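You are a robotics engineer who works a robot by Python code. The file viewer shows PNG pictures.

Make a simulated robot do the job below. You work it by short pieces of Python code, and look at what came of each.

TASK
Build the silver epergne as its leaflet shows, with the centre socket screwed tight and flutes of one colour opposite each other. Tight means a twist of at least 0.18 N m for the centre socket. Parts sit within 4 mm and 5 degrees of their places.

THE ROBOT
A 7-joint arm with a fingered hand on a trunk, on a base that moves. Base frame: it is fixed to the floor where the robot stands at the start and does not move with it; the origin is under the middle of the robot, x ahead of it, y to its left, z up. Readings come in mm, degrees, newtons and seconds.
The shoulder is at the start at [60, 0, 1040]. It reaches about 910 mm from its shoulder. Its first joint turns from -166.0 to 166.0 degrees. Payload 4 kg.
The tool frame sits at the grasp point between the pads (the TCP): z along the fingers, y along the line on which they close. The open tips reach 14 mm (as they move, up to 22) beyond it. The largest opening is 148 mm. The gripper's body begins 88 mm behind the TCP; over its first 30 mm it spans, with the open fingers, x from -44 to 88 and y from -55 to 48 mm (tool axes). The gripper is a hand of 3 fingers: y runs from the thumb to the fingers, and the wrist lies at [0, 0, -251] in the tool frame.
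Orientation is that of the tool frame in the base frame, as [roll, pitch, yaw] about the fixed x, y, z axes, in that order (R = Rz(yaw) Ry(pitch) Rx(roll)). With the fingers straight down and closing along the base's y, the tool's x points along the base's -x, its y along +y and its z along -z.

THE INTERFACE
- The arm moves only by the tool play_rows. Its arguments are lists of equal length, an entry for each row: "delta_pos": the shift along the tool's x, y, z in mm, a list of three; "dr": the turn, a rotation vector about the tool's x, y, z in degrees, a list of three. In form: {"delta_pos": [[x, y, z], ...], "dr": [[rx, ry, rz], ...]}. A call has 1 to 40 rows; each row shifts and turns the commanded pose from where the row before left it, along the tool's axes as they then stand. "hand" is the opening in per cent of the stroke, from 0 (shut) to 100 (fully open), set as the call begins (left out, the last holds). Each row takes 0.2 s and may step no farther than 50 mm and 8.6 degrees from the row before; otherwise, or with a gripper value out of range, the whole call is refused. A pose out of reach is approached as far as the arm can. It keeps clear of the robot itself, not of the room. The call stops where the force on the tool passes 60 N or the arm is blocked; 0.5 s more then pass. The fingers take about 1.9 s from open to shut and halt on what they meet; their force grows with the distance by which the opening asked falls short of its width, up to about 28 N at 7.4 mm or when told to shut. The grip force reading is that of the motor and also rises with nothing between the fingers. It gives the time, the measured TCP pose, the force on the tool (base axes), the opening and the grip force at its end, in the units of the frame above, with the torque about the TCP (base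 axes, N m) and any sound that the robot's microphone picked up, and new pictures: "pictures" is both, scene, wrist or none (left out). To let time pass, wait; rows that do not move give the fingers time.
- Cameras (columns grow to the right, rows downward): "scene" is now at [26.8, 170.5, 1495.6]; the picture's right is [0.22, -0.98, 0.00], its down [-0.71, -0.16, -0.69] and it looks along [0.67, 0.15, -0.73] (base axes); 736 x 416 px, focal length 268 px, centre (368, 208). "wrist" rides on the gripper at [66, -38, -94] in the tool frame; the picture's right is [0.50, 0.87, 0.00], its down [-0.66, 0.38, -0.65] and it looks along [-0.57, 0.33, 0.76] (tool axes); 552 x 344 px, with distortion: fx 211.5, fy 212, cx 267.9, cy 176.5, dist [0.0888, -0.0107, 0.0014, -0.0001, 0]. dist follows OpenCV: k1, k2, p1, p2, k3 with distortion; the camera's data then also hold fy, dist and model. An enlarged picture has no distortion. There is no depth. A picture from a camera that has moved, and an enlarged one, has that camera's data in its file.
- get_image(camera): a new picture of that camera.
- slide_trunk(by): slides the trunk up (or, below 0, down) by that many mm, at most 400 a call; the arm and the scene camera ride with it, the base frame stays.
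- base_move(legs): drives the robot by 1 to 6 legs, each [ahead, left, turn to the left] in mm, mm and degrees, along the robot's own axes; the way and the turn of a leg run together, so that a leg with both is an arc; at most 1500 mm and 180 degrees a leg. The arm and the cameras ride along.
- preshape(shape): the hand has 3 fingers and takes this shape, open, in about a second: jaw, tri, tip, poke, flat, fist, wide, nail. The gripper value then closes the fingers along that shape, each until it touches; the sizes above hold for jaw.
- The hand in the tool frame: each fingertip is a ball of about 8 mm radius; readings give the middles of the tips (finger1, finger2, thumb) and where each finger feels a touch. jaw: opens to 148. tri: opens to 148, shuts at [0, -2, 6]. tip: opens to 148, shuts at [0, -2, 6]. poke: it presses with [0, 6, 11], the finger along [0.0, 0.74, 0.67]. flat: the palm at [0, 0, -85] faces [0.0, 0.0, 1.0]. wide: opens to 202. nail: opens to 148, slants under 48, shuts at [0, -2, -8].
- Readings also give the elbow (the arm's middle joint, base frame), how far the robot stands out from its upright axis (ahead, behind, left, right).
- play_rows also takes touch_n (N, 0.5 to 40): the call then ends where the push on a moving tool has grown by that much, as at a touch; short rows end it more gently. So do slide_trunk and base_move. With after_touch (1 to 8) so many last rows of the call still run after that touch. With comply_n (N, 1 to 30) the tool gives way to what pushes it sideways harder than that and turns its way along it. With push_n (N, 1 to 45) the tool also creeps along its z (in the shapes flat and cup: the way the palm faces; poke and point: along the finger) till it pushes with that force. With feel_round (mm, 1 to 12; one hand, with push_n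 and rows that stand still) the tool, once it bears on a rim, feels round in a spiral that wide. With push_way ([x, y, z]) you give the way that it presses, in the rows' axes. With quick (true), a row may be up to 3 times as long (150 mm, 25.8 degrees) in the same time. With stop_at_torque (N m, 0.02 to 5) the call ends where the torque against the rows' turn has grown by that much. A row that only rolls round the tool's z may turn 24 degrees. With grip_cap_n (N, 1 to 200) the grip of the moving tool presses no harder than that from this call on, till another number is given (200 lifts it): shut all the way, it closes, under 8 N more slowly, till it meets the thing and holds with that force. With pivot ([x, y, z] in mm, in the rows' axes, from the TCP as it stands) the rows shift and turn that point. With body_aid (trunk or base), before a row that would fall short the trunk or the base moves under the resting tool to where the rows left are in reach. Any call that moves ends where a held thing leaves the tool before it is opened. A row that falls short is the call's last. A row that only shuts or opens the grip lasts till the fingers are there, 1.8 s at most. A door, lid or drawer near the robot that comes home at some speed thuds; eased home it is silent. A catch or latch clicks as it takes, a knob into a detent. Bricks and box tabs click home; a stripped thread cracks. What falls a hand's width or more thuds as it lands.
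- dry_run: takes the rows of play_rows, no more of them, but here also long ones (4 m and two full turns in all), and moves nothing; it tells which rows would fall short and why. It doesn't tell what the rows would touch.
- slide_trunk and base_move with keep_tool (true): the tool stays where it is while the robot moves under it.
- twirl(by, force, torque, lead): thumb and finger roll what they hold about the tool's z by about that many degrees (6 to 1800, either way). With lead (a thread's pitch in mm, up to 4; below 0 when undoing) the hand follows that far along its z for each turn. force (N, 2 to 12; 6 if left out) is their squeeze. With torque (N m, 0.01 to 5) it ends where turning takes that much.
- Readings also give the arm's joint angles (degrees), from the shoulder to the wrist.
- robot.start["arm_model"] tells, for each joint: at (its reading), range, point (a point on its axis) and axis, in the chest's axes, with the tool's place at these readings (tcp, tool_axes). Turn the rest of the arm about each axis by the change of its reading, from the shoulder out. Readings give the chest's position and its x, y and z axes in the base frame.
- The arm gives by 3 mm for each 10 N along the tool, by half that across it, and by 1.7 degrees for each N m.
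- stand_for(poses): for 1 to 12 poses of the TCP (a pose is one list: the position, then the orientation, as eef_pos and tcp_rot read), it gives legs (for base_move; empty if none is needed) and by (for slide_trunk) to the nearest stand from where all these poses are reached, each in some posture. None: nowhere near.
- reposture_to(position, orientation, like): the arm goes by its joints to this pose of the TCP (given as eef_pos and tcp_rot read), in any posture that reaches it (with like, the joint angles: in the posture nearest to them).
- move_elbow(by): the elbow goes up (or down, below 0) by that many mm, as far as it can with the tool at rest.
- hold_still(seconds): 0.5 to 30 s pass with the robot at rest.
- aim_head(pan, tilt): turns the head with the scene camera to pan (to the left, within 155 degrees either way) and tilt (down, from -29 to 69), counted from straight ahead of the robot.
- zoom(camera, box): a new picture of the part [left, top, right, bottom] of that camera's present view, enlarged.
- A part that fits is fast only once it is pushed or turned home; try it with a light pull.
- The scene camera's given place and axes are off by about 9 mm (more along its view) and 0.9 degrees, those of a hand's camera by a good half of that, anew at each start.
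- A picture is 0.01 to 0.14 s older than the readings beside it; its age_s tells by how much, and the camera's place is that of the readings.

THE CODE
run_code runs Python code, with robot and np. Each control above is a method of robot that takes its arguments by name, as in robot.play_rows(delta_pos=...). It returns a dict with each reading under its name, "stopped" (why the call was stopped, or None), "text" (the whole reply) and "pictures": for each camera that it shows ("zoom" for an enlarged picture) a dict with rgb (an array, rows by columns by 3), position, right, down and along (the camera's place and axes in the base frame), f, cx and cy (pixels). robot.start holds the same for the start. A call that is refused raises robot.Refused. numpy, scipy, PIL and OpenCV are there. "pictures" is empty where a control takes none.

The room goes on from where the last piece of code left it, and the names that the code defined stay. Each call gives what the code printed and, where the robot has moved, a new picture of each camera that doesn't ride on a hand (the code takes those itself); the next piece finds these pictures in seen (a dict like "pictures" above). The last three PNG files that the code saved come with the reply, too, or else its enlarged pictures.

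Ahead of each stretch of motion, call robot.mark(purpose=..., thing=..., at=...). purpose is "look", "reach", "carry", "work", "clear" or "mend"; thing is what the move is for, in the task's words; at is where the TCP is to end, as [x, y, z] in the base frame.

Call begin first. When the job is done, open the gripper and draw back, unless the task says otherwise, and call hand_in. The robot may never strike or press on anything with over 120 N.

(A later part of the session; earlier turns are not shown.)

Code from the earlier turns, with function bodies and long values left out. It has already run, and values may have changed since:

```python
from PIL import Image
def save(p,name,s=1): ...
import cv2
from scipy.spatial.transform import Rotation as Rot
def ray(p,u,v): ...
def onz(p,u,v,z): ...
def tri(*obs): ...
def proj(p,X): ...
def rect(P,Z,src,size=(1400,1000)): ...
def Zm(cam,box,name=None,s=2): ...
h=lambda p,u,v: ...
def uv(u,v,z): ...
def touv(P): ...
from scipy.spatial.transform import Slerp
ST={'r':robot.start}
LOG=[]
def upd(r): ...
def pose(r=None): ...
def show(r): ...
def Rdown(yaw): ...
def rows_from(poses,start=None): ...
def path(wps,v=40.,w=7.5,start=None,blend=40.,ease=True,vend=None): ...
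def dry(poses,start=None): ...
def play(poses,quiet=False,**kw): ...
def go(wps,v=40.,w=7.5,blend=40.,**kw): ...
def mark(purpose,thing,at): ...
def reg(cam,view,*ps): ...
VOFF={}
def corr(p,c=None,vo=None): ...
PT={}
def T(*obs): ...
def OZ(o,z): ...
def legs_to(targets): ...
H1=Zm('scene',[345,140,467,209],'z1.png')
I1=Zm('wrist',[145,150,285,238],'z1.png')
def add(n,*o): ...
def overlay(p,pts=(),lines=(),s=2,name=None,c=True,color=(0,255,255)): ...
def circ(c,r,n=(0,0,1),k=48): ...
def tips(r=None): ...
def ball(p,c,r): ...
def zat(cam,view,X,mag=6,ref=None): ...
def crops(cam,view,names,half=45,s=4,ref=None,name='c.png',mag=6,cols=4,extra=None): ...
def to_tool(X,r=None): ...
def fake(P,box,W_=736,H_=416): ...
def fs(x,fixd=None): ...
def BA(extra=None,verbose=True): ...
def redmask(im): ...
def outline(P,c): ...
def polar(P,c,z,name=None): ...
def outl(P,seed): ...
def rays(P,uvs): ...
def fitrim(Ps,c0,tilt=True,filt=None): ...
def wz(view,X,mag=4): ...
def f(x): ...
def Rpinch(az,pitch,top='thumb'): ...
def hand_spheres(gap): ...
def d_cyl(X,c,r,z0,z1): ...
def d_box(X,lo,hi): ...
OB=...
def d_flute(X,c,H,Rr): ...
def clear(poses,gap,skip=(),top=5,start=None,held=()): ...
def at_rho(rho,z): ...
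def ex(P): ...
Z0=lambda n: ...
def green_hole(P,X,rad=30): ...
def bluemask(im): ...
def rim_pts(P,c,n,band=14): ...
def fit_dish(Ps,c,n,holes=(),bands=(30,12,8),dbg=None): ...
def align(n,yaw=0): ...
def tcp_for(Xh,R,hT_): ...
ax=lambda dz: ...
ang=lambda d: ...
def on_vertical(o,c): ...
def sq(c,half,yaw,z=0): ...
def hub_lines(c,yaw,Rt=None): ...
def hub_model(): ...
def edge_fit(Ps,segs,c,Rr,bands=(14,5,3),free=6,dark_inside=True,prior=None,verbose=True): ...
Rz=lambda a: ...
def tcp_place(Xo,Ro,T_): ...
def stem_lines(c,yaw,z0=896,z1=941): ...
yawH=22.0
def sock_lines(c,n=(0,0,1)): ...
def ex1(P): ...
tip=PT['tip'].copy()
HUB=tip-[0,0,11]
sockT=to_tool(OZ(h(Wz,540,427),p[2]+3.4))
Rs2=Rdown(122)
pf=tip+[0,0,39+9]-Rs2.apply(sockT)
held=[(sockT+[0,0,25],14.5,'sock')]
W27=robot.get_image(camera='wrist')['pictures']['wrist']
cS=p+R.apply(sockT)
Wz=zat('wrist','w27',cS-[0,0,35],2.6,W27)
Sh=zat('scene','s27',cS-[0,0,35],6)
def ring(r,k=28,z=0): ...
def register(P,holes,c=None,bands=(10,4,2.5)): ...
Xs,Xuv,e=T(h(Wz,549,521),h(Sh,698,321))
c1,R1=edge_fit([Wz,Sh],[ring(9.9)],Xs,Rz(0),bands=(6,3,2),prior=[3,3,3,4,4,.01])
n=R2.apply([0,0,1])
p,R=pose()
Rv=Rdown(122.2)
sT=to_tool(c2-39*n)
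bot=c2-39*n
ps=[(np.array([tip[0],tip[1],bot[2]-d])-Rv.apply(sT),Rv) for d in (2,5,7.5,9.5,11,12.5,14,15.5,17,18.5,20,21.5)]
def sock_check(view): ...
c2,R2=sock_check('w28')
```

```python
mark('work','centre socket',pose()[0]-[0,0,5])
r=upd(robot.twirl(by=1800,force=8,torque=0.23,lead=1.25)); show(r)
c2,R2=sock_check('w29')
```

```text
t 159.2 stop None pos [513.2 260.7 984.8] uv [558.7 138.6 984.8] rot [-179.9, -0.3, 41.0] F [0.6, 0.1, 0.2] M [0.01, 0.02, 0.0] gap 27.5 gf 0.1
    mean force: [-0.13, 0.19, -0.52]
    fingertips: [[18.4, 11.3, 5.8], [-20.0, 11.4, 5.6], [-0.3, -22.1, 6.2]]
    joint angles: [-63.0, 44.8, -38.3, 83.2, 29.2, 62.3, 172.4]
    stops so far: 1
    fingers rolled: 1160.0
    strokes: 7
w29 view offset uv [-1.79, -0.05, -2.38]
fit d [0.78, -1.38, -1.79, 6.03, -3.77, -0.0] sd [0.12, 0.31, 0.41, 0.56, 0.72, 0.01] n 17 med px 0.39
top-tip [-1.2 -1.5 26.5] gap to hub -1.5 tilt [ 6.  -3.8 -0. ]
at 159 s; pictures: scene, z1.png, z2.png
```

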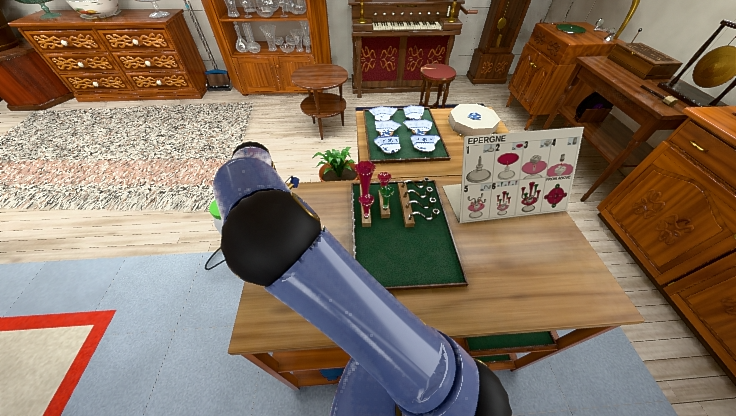

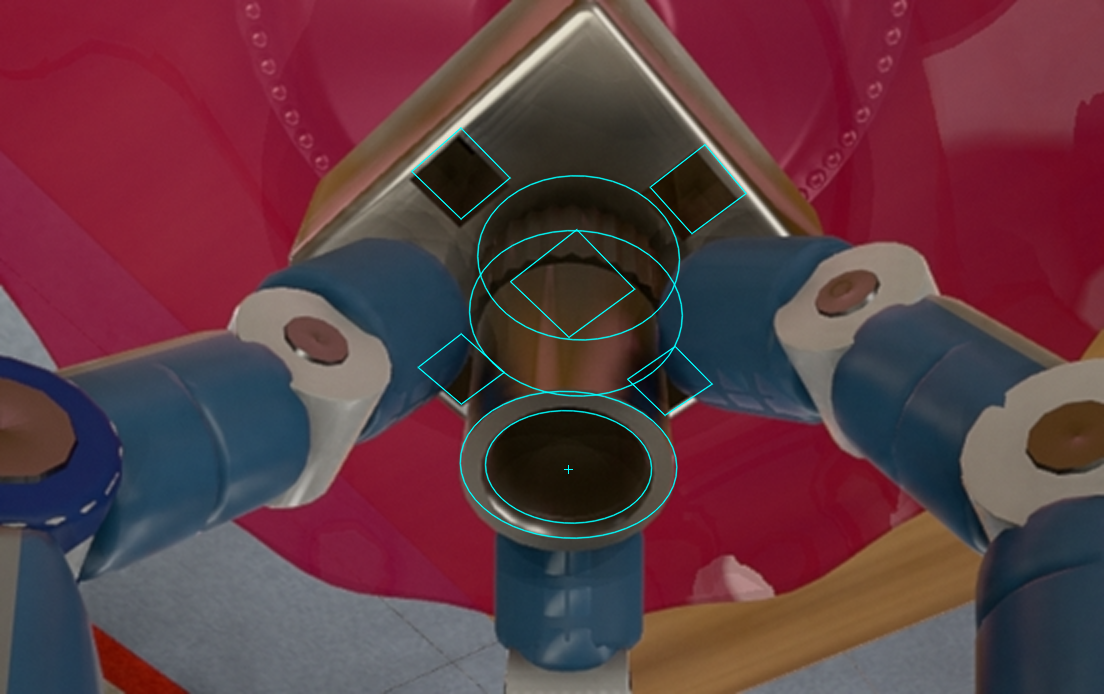

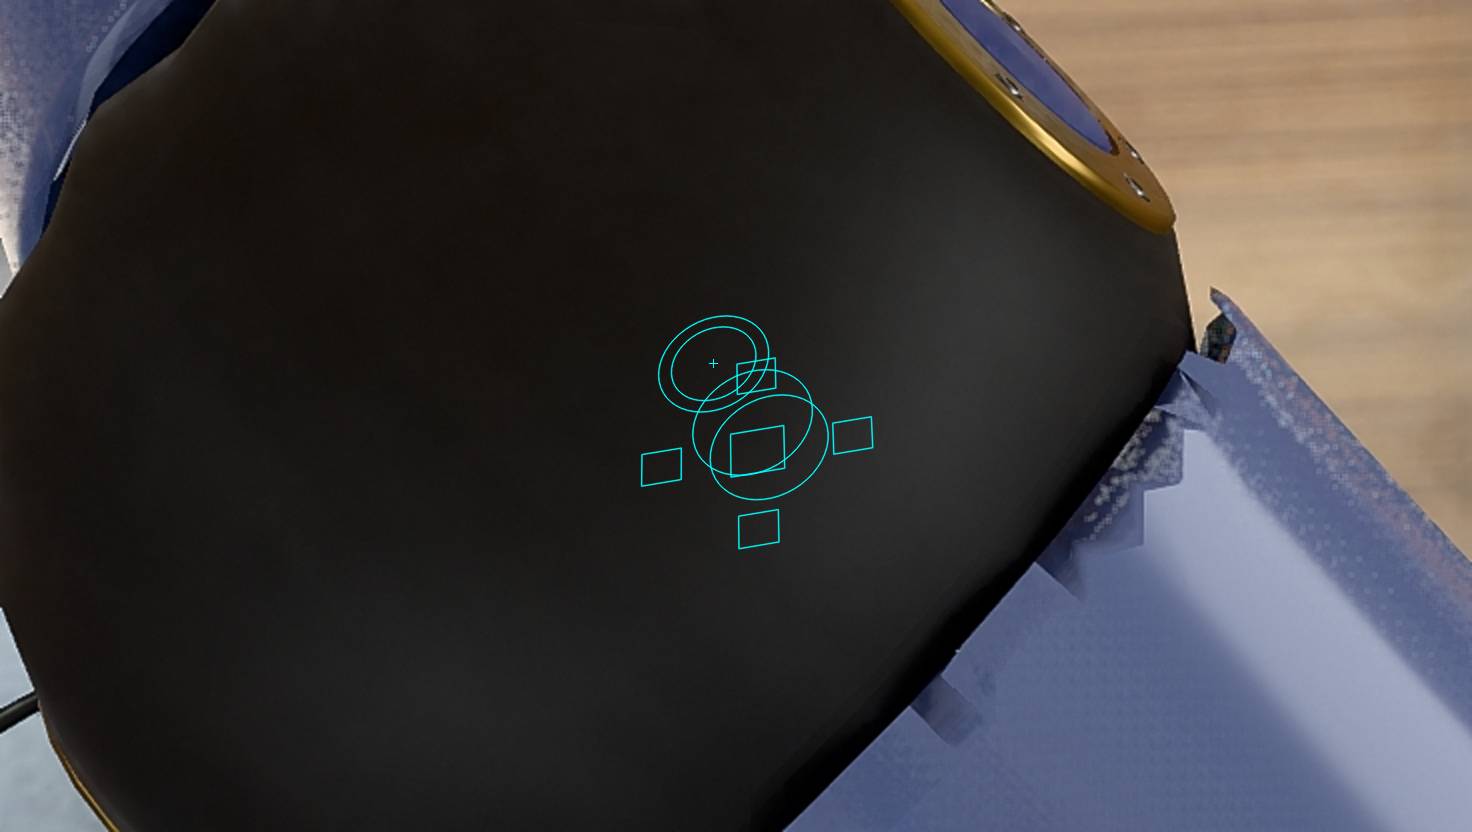

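```python
print(ST['r']['text']); print([k for k in ST['r']])
W=robot.get_image(camera='wrist')['pictures']['wrist']; reg('wrist','w29',W)
Wz=zat('wrist','w29',HUB+[0,0,15],3.4,W); VOFF.pop('w29')
cW,RW=edge_fit([Wz],[hub_model()[i] for i in(1,2)],HUB,Rz(yawH),bands=(14,5,2.5),prior=[3,3,1.5,.05,.05,5]); print(touv(cW-HUB),RW.as_euler('xyz',degrees=True))
im=overlay(Wz,[],hub_lines(cW,0,RW)+[circ(cW+[0,0,39],12.5),circ(cW,14)]); save(np.clip((im/255.)**.6*255,0,255).astype(np.uint8),'z1.png')
```

```text
time: 159.2
eef_pos: [513.2, 260.7, 984.8]
tcp_rot: [-179.9, -0.3, 41.0]
wrist_force: [0.6, 0.1, 0.2]
mean force: [-0.13, 0.19, -0.52]
moment: [0.01, 0.02, 0.0]
finger_gap: 27.5
gripper_force: 0.1
shape: tip
fingertips: [[18.4, 11.3, 5.8], [-20.0, 11.4, 5.6], [-0.3, -22.1, 6.2]]
joint angles: [-63.0, 44.8, -38.3, 83.2, 29.2, 62.3, 172.4]
elbow: [694.3, 16.8, 1356.7]
trunk travel left (down, up): [-574.0, 16.0]
robot x, y, heading: [957.2, -117.8, 104.3]
stands out: [569.0, 331.0, 383.0, 312.0]
chest position: [953.7, -118.6, 1138.6]
chest axes: [[-0.2463, 0.9692, -0.0001], [-0.9692, -0.2463, -0.0002], [-0.0002, 0.0, 1.0]]
head pan, tilt: [-5.0, 50.0]
stops so far: 1
fingers rolled: 1160.0
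strokes: 7
['stopped', 'text', 'time', 'eef_pos', 'tcp_rot', 'wrist_force', 'mean force', 'moment', 'finger_gap', 'gripper_force', 'shape', 'fingertips', 'joint angles', 'elbow', 'trunk travel left (down, up)', 'robot x, y, heading', 'stands out', 'chest position', 'chest axes', 'head pan, tilt', 'stops so far', 'fingers rolled', 'strokes', 'pictures']
fit d [2.21, 0.42, 3.95, -0.01, 0.0, 2.01] sd [0.07, 0.11, 0.24, 0.05, 0.05, 0.15] n 28 med px 0.43
[ 2.3 -0.1  4. ] [-0.  0. 24.]
at 159 s; pictures: z1.png
```

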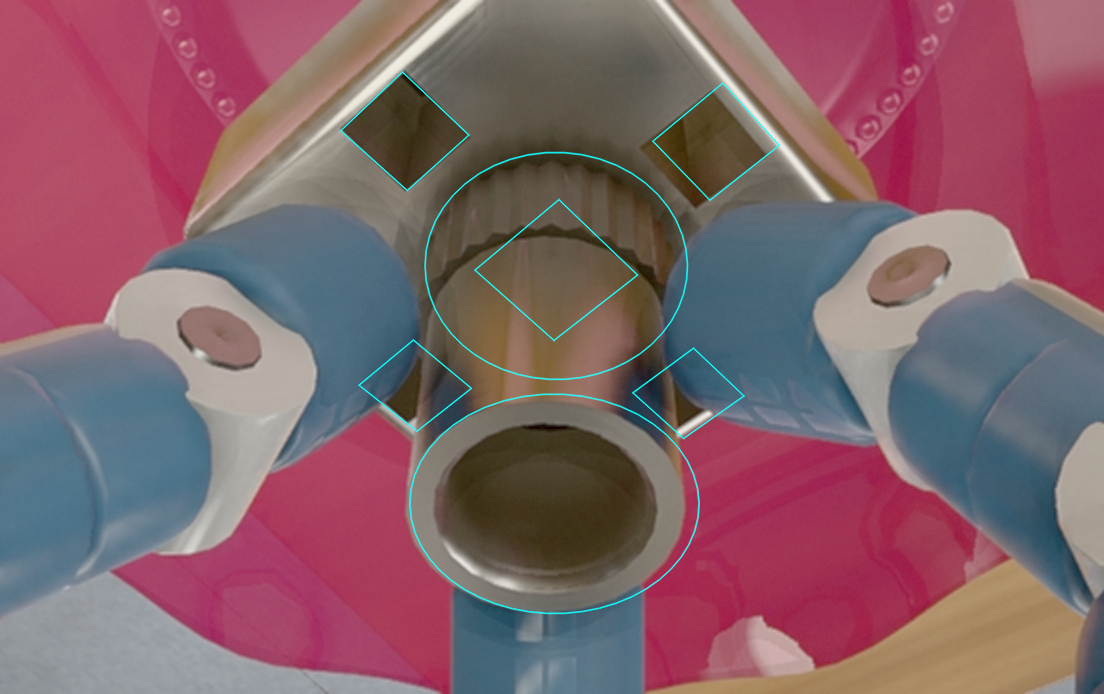

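```python
r=upd(robot.twirl(by=720,force=8,torque=0.23,lead=1.25)); show(r)
W=robot.get_image(camera='wrist')['pictures']['wrist']; reg('wrist','w30',W)
Wz=zat('wrist','w30',HUB+[0,0,15],3.0,W)
im=overlay(Wz,[],hub_lines(HUB,yawH)+[circ(HUB+[0,0,39],12.5),circ(HUB,14)]); save(np.clip((im/255.)**.7*255,0,255).astype(np.uint8),'z1.png')
```

```text
t 212.9 stop the twist at the wrist rose to the torque asked for pos [514.  263.3 980.9] uv [560.1 140.9 980.9] rot [179.6, -0.4, 167.0] F [-0.8, 0.3, 0.7] M [0.04, -0.02, 0.0] gap 28.6 gf 0.1
    mean force: [0.39, 0.37, 0.09]
    fingertips: [[18.4, 11.3, 5.8], [-20.0, 11.4, 5.6], [-0.3, -22.1, 6.2]]
    joint angles: [-42.6, 39.1, -6.1, 84.1, 4.3, 56.4, 62.9]
    stops so far: 1
    fingers rolled: 403.0
    strokes: 6
    stopped: the twist at the wrist rose to the torque asked for
at 213 s; pictures: scene, z1.png
```

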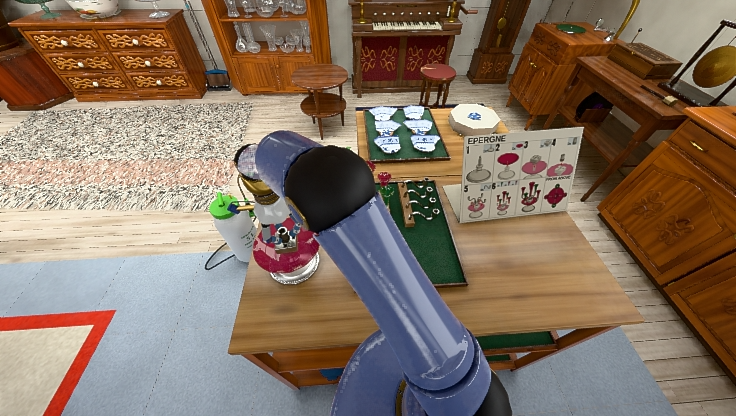

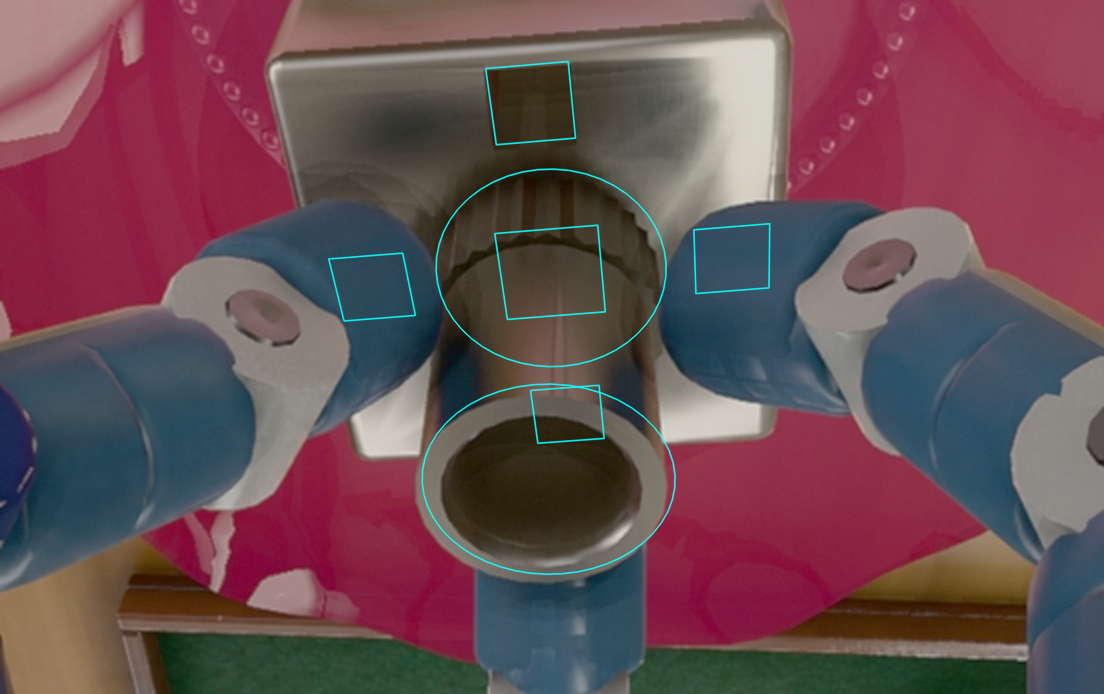

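```python
Sh=zat('scene','s30',HUB+[0,0,15],6)
c2,R2=edge_fit([Sh],[ring(12.5)],HUB+[0,0,39],Rz(0),bands=(5,2),prior=[.2,.2,5,.3,.3,.01],dark_inside=False); print('top over hub',touv(c2-HUB))
im=overlay(Sh,[],hub_lines(HUB,yawH)+[circ(HUB+[0,0,39],12.5)],s=4); save(im[450:1150,1050:1950],'z2.png')
```

```text
fit d [0.13, 0.07, 0.38, 0.22, 0.08, -0.0] sd [0.15, 0.18, 0.29, 0.32, 0.27, 0.01] n 28 med px 0.08
top over hub [ 0.1  0.  39.4]
at 213 s; pictures: z2.png
```

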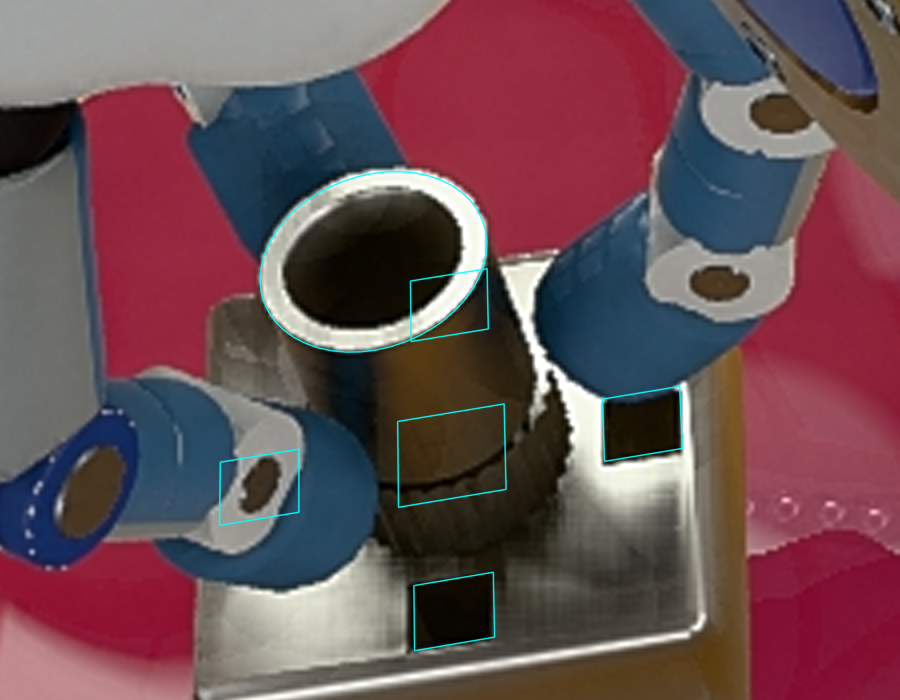

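```python
r=upd(robot.play_rows(**Z0(1),hand=0,grip_cap_n=24)); show(r)
r=upd(robot.play_rows(delta_pos=[[0,0,0]]*20,dr=[[0,0,1.2]]*20,stop_at_torque=0.25)); show(r)
W=robot.get_image(camera='wrist')['pictures']['wrist']; reg('wrist','w31',W)
Sh=zat('scene','s31',HUB+[0,0,15],6)
im=overlay(Sh,[],hub_lines(HUB,yawH)+[circ(HUB+[0,0,39],12.5)],s=4); save(im[450:1150,1050:1950],'z2.png')
```

```text
t 213.8 stop None pos [514.1 263.1 980.7] uv [560.1 140.7 980.7] rot [179.7, -0.4, 167.0] F [0.4, -1.2, -0.6] M [0.01, 0.02, 0.05] gap 19.9 gf 17.2
    mean force: [-0.05, 0.15, 0.4]
    fingertips: [[13.3, 7.4, 6.1], [-14.9, 8.8, 6.0], [0.4, -18.2, 6.4]]
    touch: [[9.1, 4.6, 5.7], [-10.9, 5.8, 5.7], [1.5, -12.9, 6.0]]
    joint angles: [-42.6, 39.2, -6.0, 84.1, 4.3, 56.4, 62.9]
    joints allow a turn about the tool's z of: [140.0, -270.0]
    stops so far: 1
t 219.9 stop None pos [513.3 261.4 980.8] uv [558.9 139.2 980.8] rot [179.9, -0.4, 143.7] F [-3.3, -1.5, -0.1] M [-0.07, -0.1, 0.18] gap 19.8 gf 23.9
    fingertips: [[14.5, 7.0, 4.8], [-14.5, 11.0, 5.0], [-0.1, -17.0, 5.0]]
    touch: [[9.0, 6.1, 4.9], [-10.1, 7.3, 4.7], [-1.0, -11.4, 4.9]]
    joint angles: [-46.1, 39.6, -11.2, 83.8, 8.5, 56.9, 83.4]
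    joints allow a turn about the tool's z of: [120.0, -300.0]
    stops so far: 1
at 220 s; pictures: scene, z2.png
```

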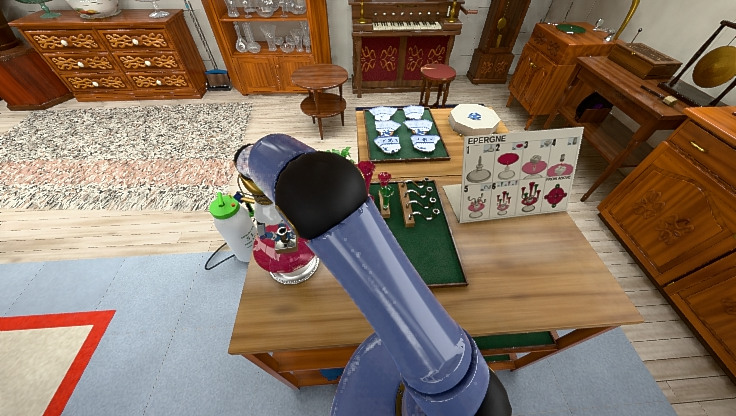

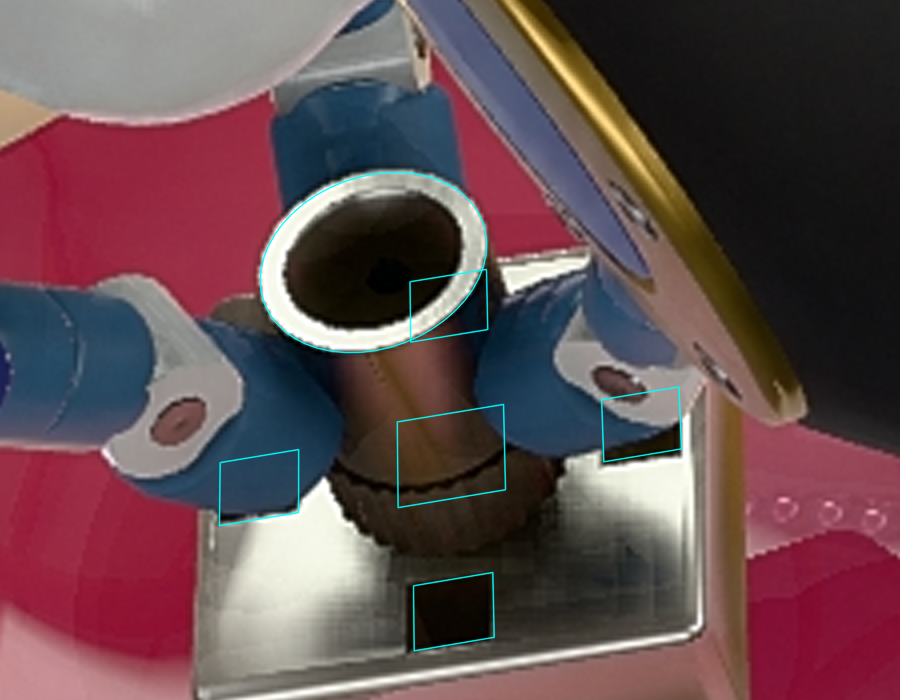

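```python
def knurl(view):
    P=zat('wrist',view,HUB+[0,0,8],6); q=corr(P); a=np.radians(np.arange(0,360,.5)); out=[]
    g=P['rgb'].astype(np.float32).mean(2)
    for z in (3,5,7,9):
        X=HUB+np.stack([13.6*np.cos(a),13.6*np.sin(a),np.full(len(a),z)],1); u=(proj(q,X)-.5).astype(np.float32); out.append(cv2.remap(g,u[:,0][None],u[:,1][None],cv2.INTER_LINEAR)[0])
    return P,np.mean(out,0)
Pa,ka=knurl('w31'); ra=ST['r']
r=upd(robot.play_rows(delta_pos=[[0,0,0]]*7,dr=[[0,0,0]]*2+[[0,0,1.2]]*5,grip_cap_n=200,hand=0,stop_at_torque=0.12)); show(r)
Pb,kb=knurl('w32')
save(np.concatenate([Pa['rgb'],Pb['rgb']],1).astype(float).__truediv__(255).__pow__(.6).__mul__(255).astype(np.uint8),'z1.png',1.35)
```

```text
t 222.2 stop None pos [512.  262.6 980.4] uv [557.9 140.7 980.4] rot [179.8, -0.5, 137.8] F [-3.2, 1.1, 0.4] M [0.03, -0.06, 0.28] gap 20.0 gf 27.8
    fingertips: [[12.7, 8.0, 5.3], [-14.7, 10.5, 6.4], [-0.1, -15.1, 3.5]]
    touch: [[10.0, 6.5, 5.0], [-11.5, 8.2, 5.8], [-1.3, -11.3, 3.8]]
    joint angles: [-47.1, 39.8, -12.6, 83.7, 9.3, 57.0, 88.8]
    joints allow a turn about the tool's z of: [110.0, -300.0]
    stops so far: 1
at 222 s; pictures: scene, z1.png
```

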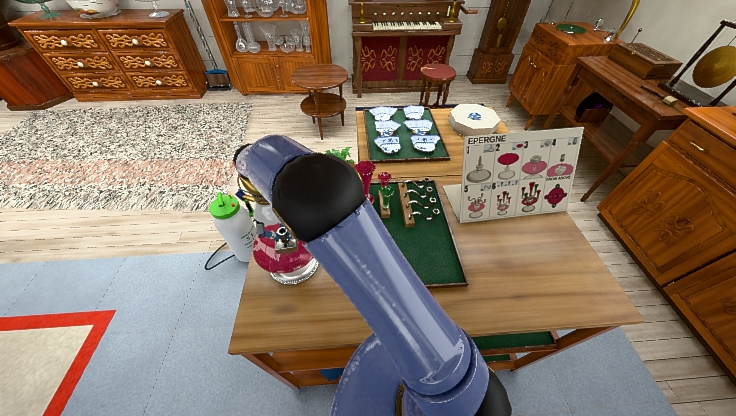

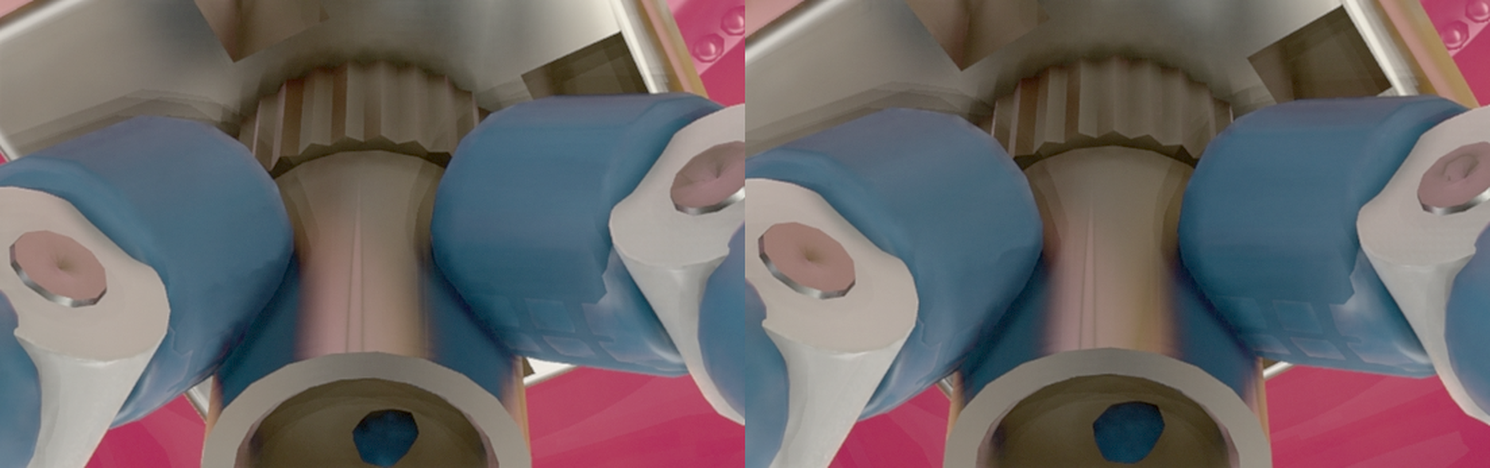

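```python
ms=[]
for i in range(4):
    r=upd(robot.hold_still(seconds=0.5)); ms.append(r['moment'])
print(ms,np.round(np.mean(ms,0),3).tolist())
free=[x['moment'][2] for x in LOG if 'moment' in x and x.get('gripper_force',1)<0.3]; print('free Mz',np.round(np.mean(free),3),np.round(np.std(free),3))
Sh=zat('scene','s32',HUB+[0,0,15],6)
cS,RS=edge_fit([Sh],[hub_model()[i] for i in(1,3,4)],HUB,Rz(yawH),bands=(4,2),prior=[2,2,.2,.1,.1,5]); print(touv(cS-HUB),RS.as_euler('xyz',degrees=True))
im=overlay(Sh,[],hub_lines(HUB,yawH)+[circ(HUB+[0,0,39],12.5)],s=4); save(im[450:1150,1050:1950],'z2.png')
```

```text
[[0.0, -0.02, 0.28], [-0.02, -0.07, 0.29], [0.02, -0.04, 0.3], [-0.03, -0.02, 0.29]] [-0.008, -0.038, 0.29]
free Mz 0.007 0.021
fit d [0.21, -0.24, -0.01, -0.01, -0.02, -1.86] sd [0.15, 0.14, 0.2, 0.1, 0.1, 0.23] n 30 med px 0.43
[ 0.2 -0.3 -0. ] [-0.  -0.  20.1]
at 224 s; pictures: scene, z2.png
```

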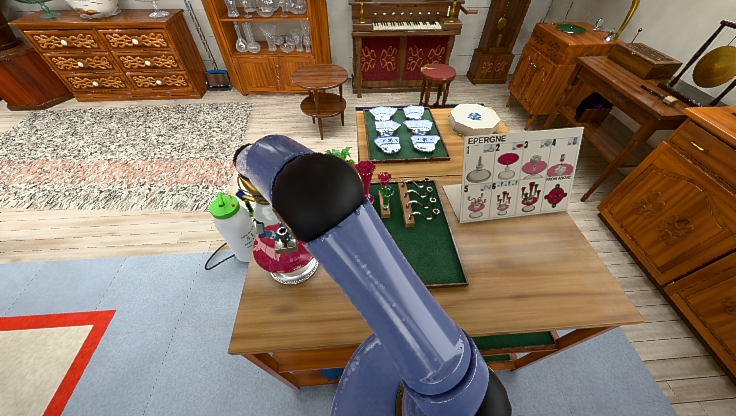

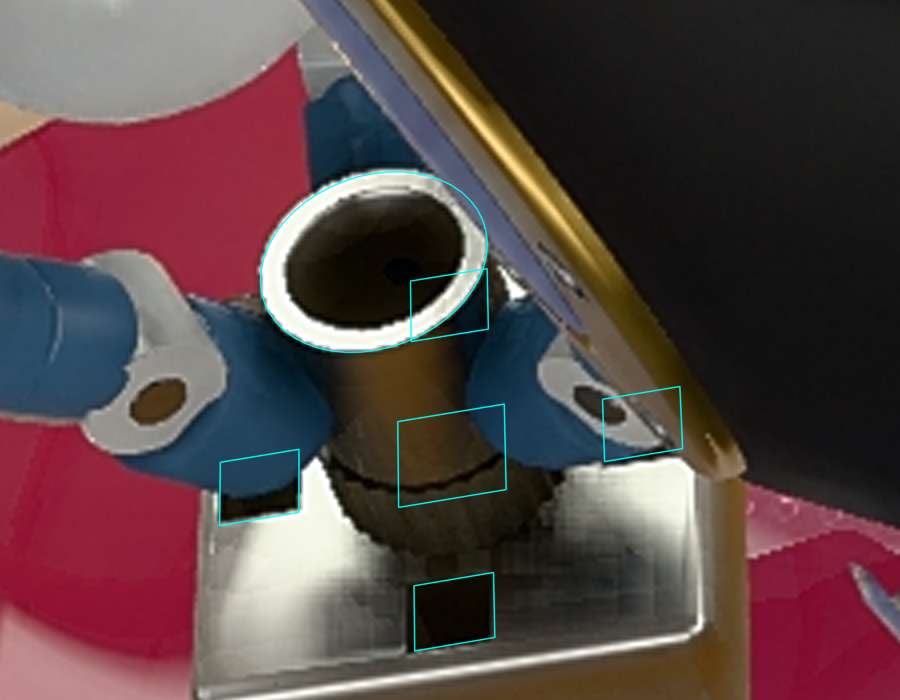

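```python
S32=robot.get_image(camera='scene')['pictures']['scene']; reg('scene','s32',S32)
AR=zat('scene','s32',uv(995,350,865),6,S32); save(AR,'z1.png',2)
zc=np.mean([PT['cup%d_0'%k][2] for k in(1,2,3,4)]); print('cup z',[PT['cup%d_0'%k][2] for k in(1,2,3,4)],'peg',touv(PT['peg4_0']),touv(PT['peg1_0']),touv(PT['cup4_0']),touv(PT['cup1_0']))
c4=PT['cup4_0']; ua=Rz(13.9).apply([1,0,0]); va=Rz(13.9).apply([0,1,0])
def onplane(o,c,n):
    O,d=ray(corr(o[0]),o[1],o[2]); return O+d*((c-O)@n)/(d@n)
for pt in [(817,682),(835,660),(870,642),(905,640),(945,660),(985,700),(1020,718),(1050,718),(1075,708),(1095,690)]:
    X=onplane(h(H1,*pt),c4,va)-c4; print(round(X@ua,1),round(X[2],1),end=' | ')
print()
for pt in [(522,295),(500,306),(470,302),(440,290),(415,255),(385,205),(360,182),(335,172),(310,172)]:
    X=onplane(h(I1,*pt),c4,va)-c4; print(round(X@ua,1),round(X[2],1),end=' | ')
```

```text
cup z [np.float64(883.8090588426121), np.float64(883.7526280534836), np.float64(883.4610080770259), np.float64(883.2439286921694)] peg [947.2 267.8 865.4] [946.9 428.  863.3] [1034.8  268.9  883.2] [1033.7  427.2  883.8]
-88.0 -20.3 | -83.8 -10.7 | -74.2 -3.3 | -63.7 -2.9 | -49.9 -12.2 | -34.4 -30.8 | -21.9 -39.6 | -12.4 -40.1 | -5.4 -35.8 | -0.7 -27.8 | 
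-87.0 -16.7 | -80.6 -7.5 | -70.2 -4.0 | -59.2 -4.1 | -47.3 -15.3 | -31.9 -32.8 | -21.1 -38.8 | -12.0 -38.6 | -4.4 -33.8 |
at 224 s; pictures: z1.png
```

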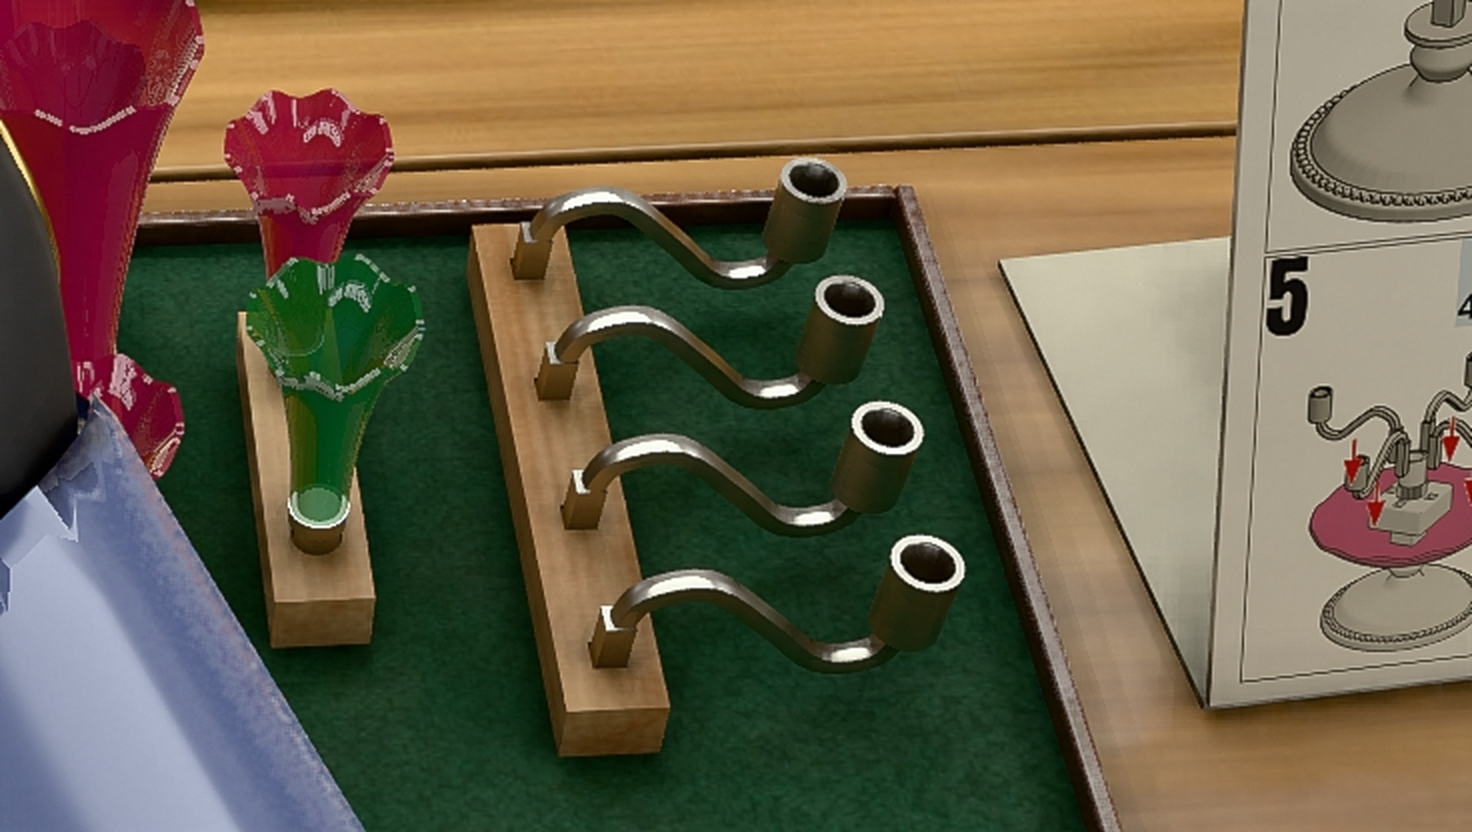

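```python
ARM={}
for k,c,pg in((1,(813,180),(533,235)),(2,(849,299),(559,355)),(3,(887,426),(586,483)),(4,(928,561),(617,618))):
    C=OZ(h(AR,*c),883.5); G=OZ(h(AR,*pg),864.3); PT['cup%d'%k]=C; ARM[k]=(C,ang(C-G)); print(k,touv(C),touv(G),round(ang(C-G),1),np.linalg.norm((C-G)[:2]))
# obstacles anew
for k in('fG1','fBig','fR2','fR1','fG2'): PT[k][2]=PT[k+'_0'][2]
wireP=np.array([(-87.5,-50),(-87.5,-35),(-87.5,-20),(-83,-10),(-74,-3.5),(-63,-3),(-50,-12),(-42,-21),(-34,-31),(-22,-39.5),(-12,-39.5),(-4,-34)])
def arm_spheres(C,Ra):
    return [(C+Ra.apply([x,0,z]),6 if x<-87 else 4,'arm') for x,z in wireP]+[(C+Ra.apply([0,0,z]),11.5,'cup') for z in(-8,-20)]
def ob_arm(C,Ra):
    S=arm_spheres(C,Ra)[:-2]; A=np.array([s[0] for s in S]); A=np.concatenate([A,(A[1:]+A[:-1])/2])
    return lambda X:np.minimum((np.linalg.norm(X[:,None]-A[None],axis=2)-5).min(1),d_cyl(X,C,10.5,C[2]-28,C[2]))
for k in(1,2,3,4):
    OB.pop('cup%d'%k,None);OB.pop('wire%d'%k,None); OB['arm%d'%k]=ob_arm(ARM[k][0],Rz(ARM[k][1]))
OB['sock']=lambda X:d_cyl(X,HUB,14,HUB[2],HUB[2]+39.5); OB['hub']=lambda X:d_cyl(X,HUB,36,920,HUB[2]); OB['rackA']=lambda X:d_box(X,[930,244,826],[962,462,849])
def Rgrip(yawArm,side=-1,tilt=0):
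    # side -1: camera on the arm's right (240 deg), +1: on its left (120 deg); tilt: fingers lean toward the arm's left
    R=Rdown(yawArm+(30 if side<0 else -90))
    return Rot.from_rotvec(Rz(yawArm).apply([1,0,0])*np.radians(tilt))*R
R=Rgrip(14,-1,14); print(touv(R.apply([0,0,1])),touv(R.apply([77,-40,-101])),touv(Rgrip(14,1).apply([77,-40,-101])))
p,R0=pose()
for k,tl in((3,0),(2,0),(2,3),(2,5),(1,10),(1,12),(1,14),(1,16)):
    C,ya=ARM[k]; R=Rgrip(ya,-1,tl); g=C+[0,0,-13]-R.apply([0,0,6]); wr=g+R.apply([0,0,-251]); sh=np.array(ST['r']['chest position'])+Rz(104.3).apply([60,0,1])
    t=robot.dry_run(**dict(zip(('delta_pos','dr'),rows_from([(p+[0,0,80],R0),(g+[0,0,60],R),(g,R)]))))['text'].split('\n')[0]
    print(k,tl,round(np.linalg.norm(wr-sh)),t[:150])
```

```text
1 [1031.5  432.6  883.5] [944.3 431.3 864.3] 13.9 87.16549248586915
2 [1032.2  379.8  883.5] [945.  378.4 864.3] 13.9 87.1808129491123
3 [1032.8  327.3  883.5] [945.5 325.8 864.3] 14.0 87.29068385336188
4 [1033.6  275.4  883.5] [946.7 274.  864.3] 13.9 86.84389530034802
[-0.   0.2 -1. ] [-45.  -96.2  80.3] [-41.3  76.3 101. ]
3 0 612 every row is in reach
2 0 663 every row is in reach
2 3 650 every row is in reach
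2 5 641 every row is in reach
1 10 671 every row is in reach
1 12 662 every row is in reach
1 14 654 every row is in reach
1 16 645 every row is in reach
at 224 s; pictures: scene
```

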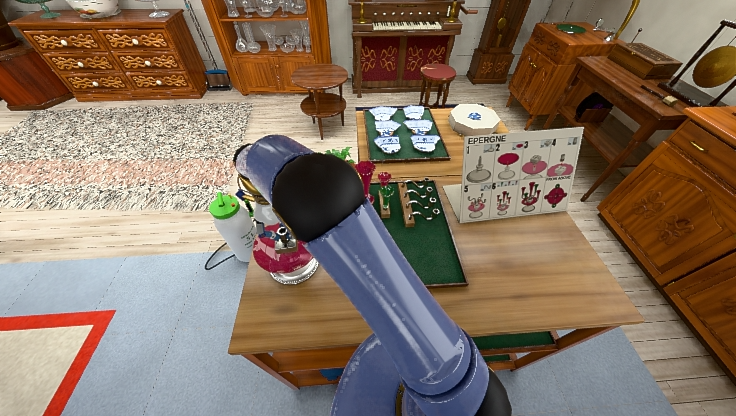

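```python
p,R=pose()
mark('clear','centre socket',p+[0,0,45])
r=play([(p,R),(p+[0,0,2],R),(p+[0,0,14],R),(p+[0,0,34],R),(p+uv(12,0,52),R)],hand=25,quiet=True)
def grip_pose(k,side,tilt=0,depth=13):
    C,ya=ARM[k]; R=Rgrip(ya,side,tilt); return C+[0,0,-depth]-R.apply([0,0,6]),R
g,Rg=grip_pose(4,1)
ps=path([(uv(760,150,1030),Slerp([0,1],Rot.concatenate([R,Rg]))(.5)),(uv(960,225,975),Rg),(g+uv(-6,-4,55),Rg),(g+[0,0,30],Rg)],v=42,blend=60); print(len(ps),dry(ps)); clear(ps,35)
mark('reach','arm',g)
r=play(ps)
def wpic(view):
    W=robot.get_image(camera='wrist')['pictures']['wrist']; reg('wrist',view,W); return W
def arm_lines(C,Ra,pegL=32,hw=4.3):
    G=np.array([-87.2,0,-19.2]); a=sq(G,hw,0); b=sq(G,hw,0,-pegL)
    L=[circ([0,0,0],10.5),circ([0,0,0],7.6),circ([0,0,-28],10.5),a,b]+[np.array([a[i],b[i]]) for i in range(4)]
    return [C+Ra.apply(l) for l in L]
W=wpic('w33'); C,ya=ARM[4]
overlay(W,[C],arm_lines(C,Rz(ya)),name='w.png')
Wz=zat('wrist','w33',C+Rz(ya).apply([-45,0,-20]),2.3,W); overlay(Wz,[C],arm_lines(C,Rz(ya)),name='z1.png')
Sh=zat('scene','s33',HUB+[0,0,0],6)
cS,RS=edge_fit([Sh],[hub_model()[i] for i in(1,3,4)],HUB,Rz(yawH),bands=(4,2),prior=[2,2,.1,.05,.05,5]); print(touv(cS-HUB),RS.as_euler('xyz',degrees=True))
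overlay(Sh,[],hub_lines(cS,0,RS),name='z2.png')
```

```text
15 every row is in reach
fingertips at the last pose, as now bent (base frame): [[953.0, 527.0, 902.0], [964.0, 482.0, 902.0], [918.0, 495.0, 902.0]]
clear [((14.2, 'f2', 15), 'arm4'), ((19.3, 'f1', 15), 'arm3'), ((21.1, 'palm', 15), 'leaflet'), ((29.9, 'th', 1), 'sock'), ((60.4, 'th', 1), 'stem')]
t 230.0 stop None pos [943.9 500.4 909.8] uv [1032.3  275.2  909.8] rot [179.7, 0.0, 104.1] F [-0.6, 0.9, 0.4] M [0.0, 0.01, 0.03] gap 37.5 gf 0.0
    fingertips: [[22.7, 13.9, 5.9], [-22.5, 14.4, 5.7], [-0.1, -26.6, 6.7]]
    joint angles: [1.4, 52.0, -21.9, 77.4, 20.8, 54.5, 62.4]
    joints allow a turn about the tool's z of: [130.0, -280.0]
    stops so far: 1
fit d [0.2, -0.03, 0.0, 0.0, -0.0, -1.47] sd [0.07, 0.08, 0.1, 0.05, 0.05, 0.16] n 48 med px 0.2
[ 0.2 -0.1  0. ] [-0.  -0.  20.5]
at 230 s; pictures: scene, w.png, z1.png, z2.png
```

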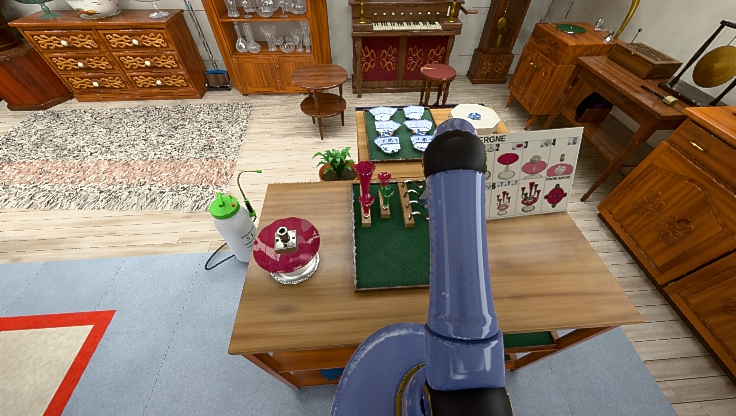

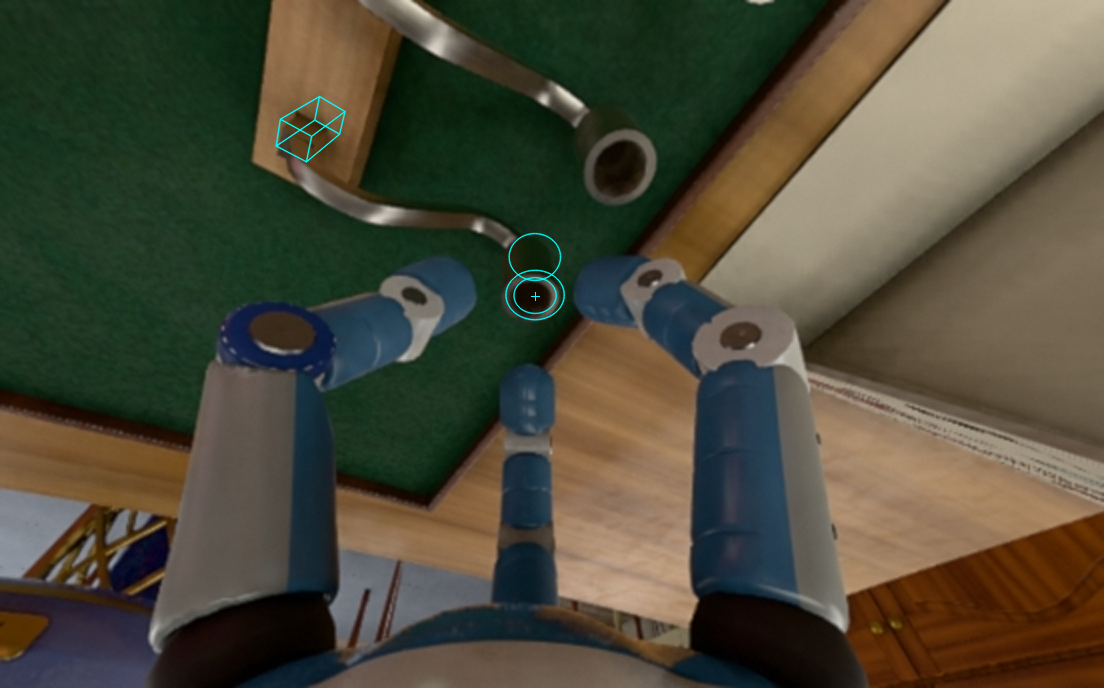

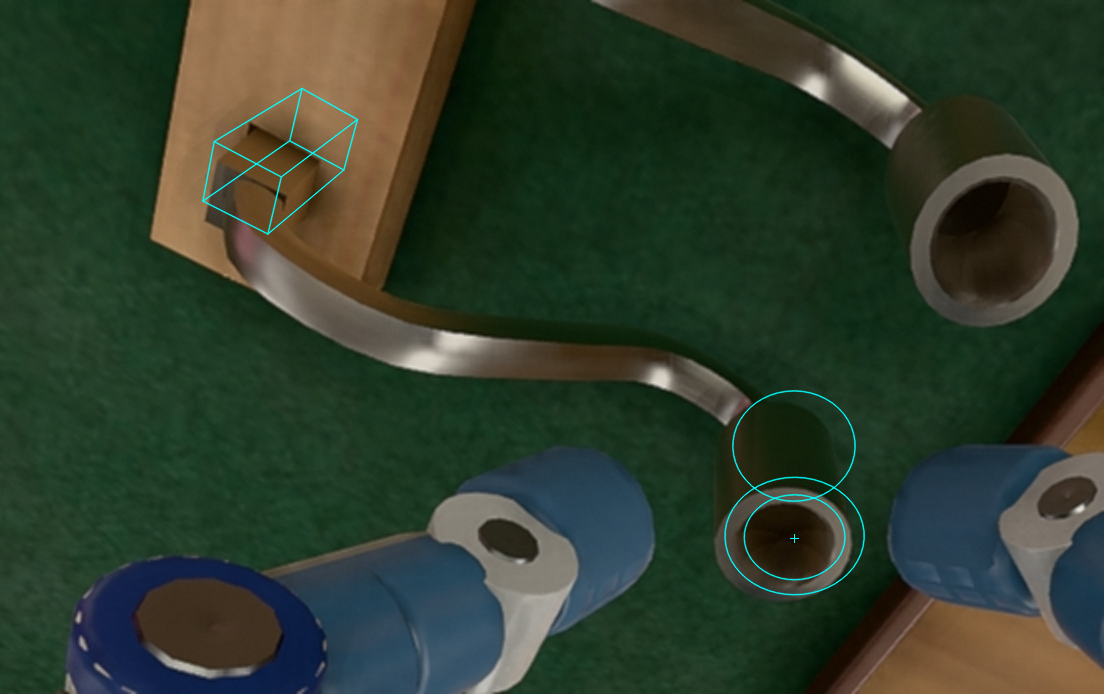

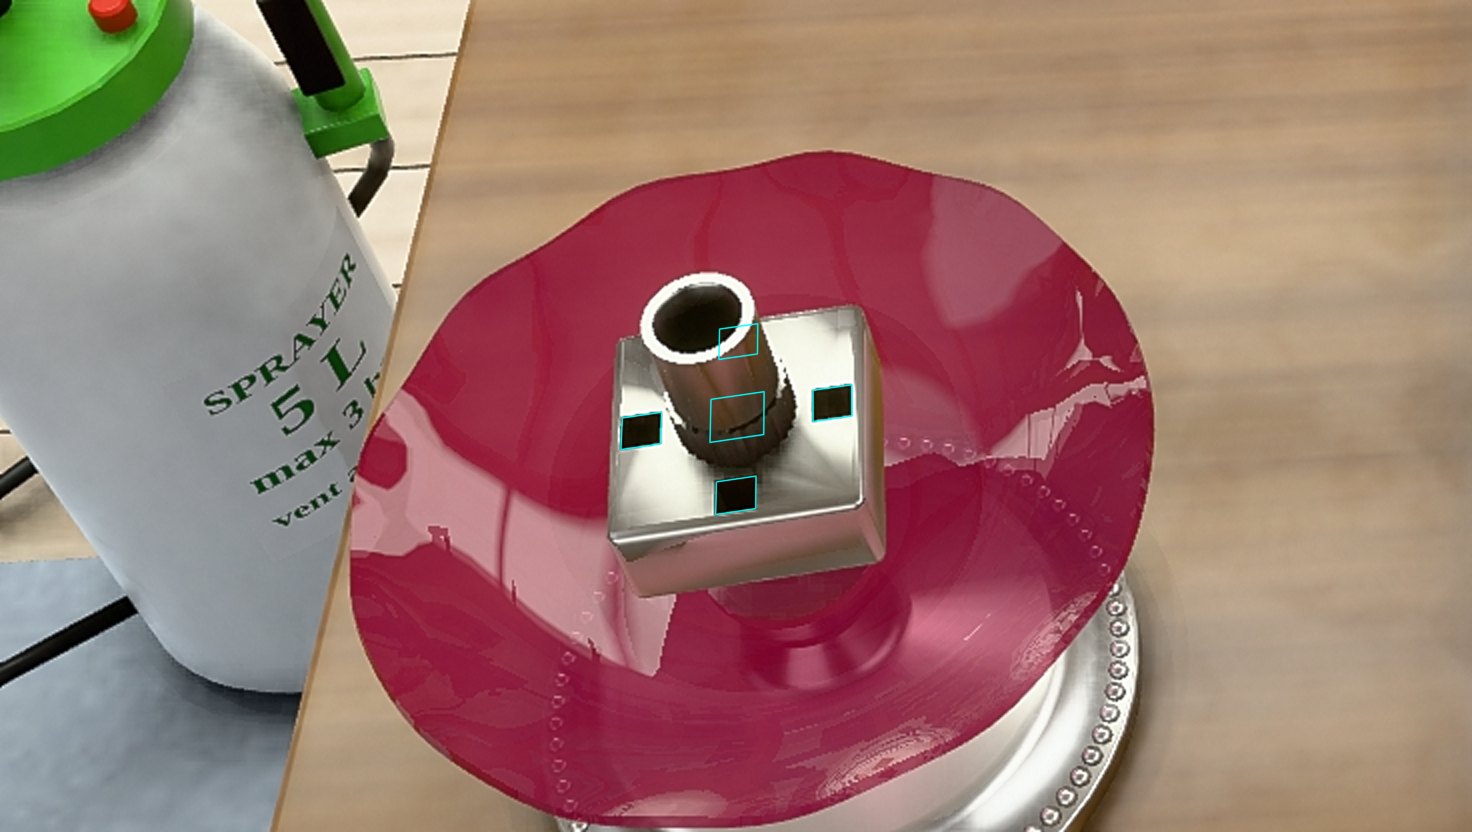

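```python
HUB=cS.copy(); yawH=20.5
print('cup4',T(h(AR,928,561),h(Wz,783,546))[1:],'cup3',T(h(AR,887,426),h(Wz,993,240))[1:])
pa=crops('wrist','w33',[('peg',C+Rz(ya).apply([-87,-1,-22])),('cup',C)],ref=W,name='c1.png',half=110,s=3,cols=2)
im=np.array(Image.open('c1.png')); save(np.clip((im/255.)**.65*255,0,255).astype(np.uint8),'c1.png')
M_=np.array([[8,0,-8*280],[0,8,-8*285]],float); save(cv2.warpAffine(AR['rgb'],M_,(520,480),flags=cv2.INTER_CUBIC),'c2.png')
```

```text
cup4 (array([1032.7,  274.1,  885. ]), array([0.3, 0.3])) cup3 (array([1031.7,  325.5,  885.5]), array([0.4, 0.4]))
at 230 s; pictures: c1.png, c2.png
```

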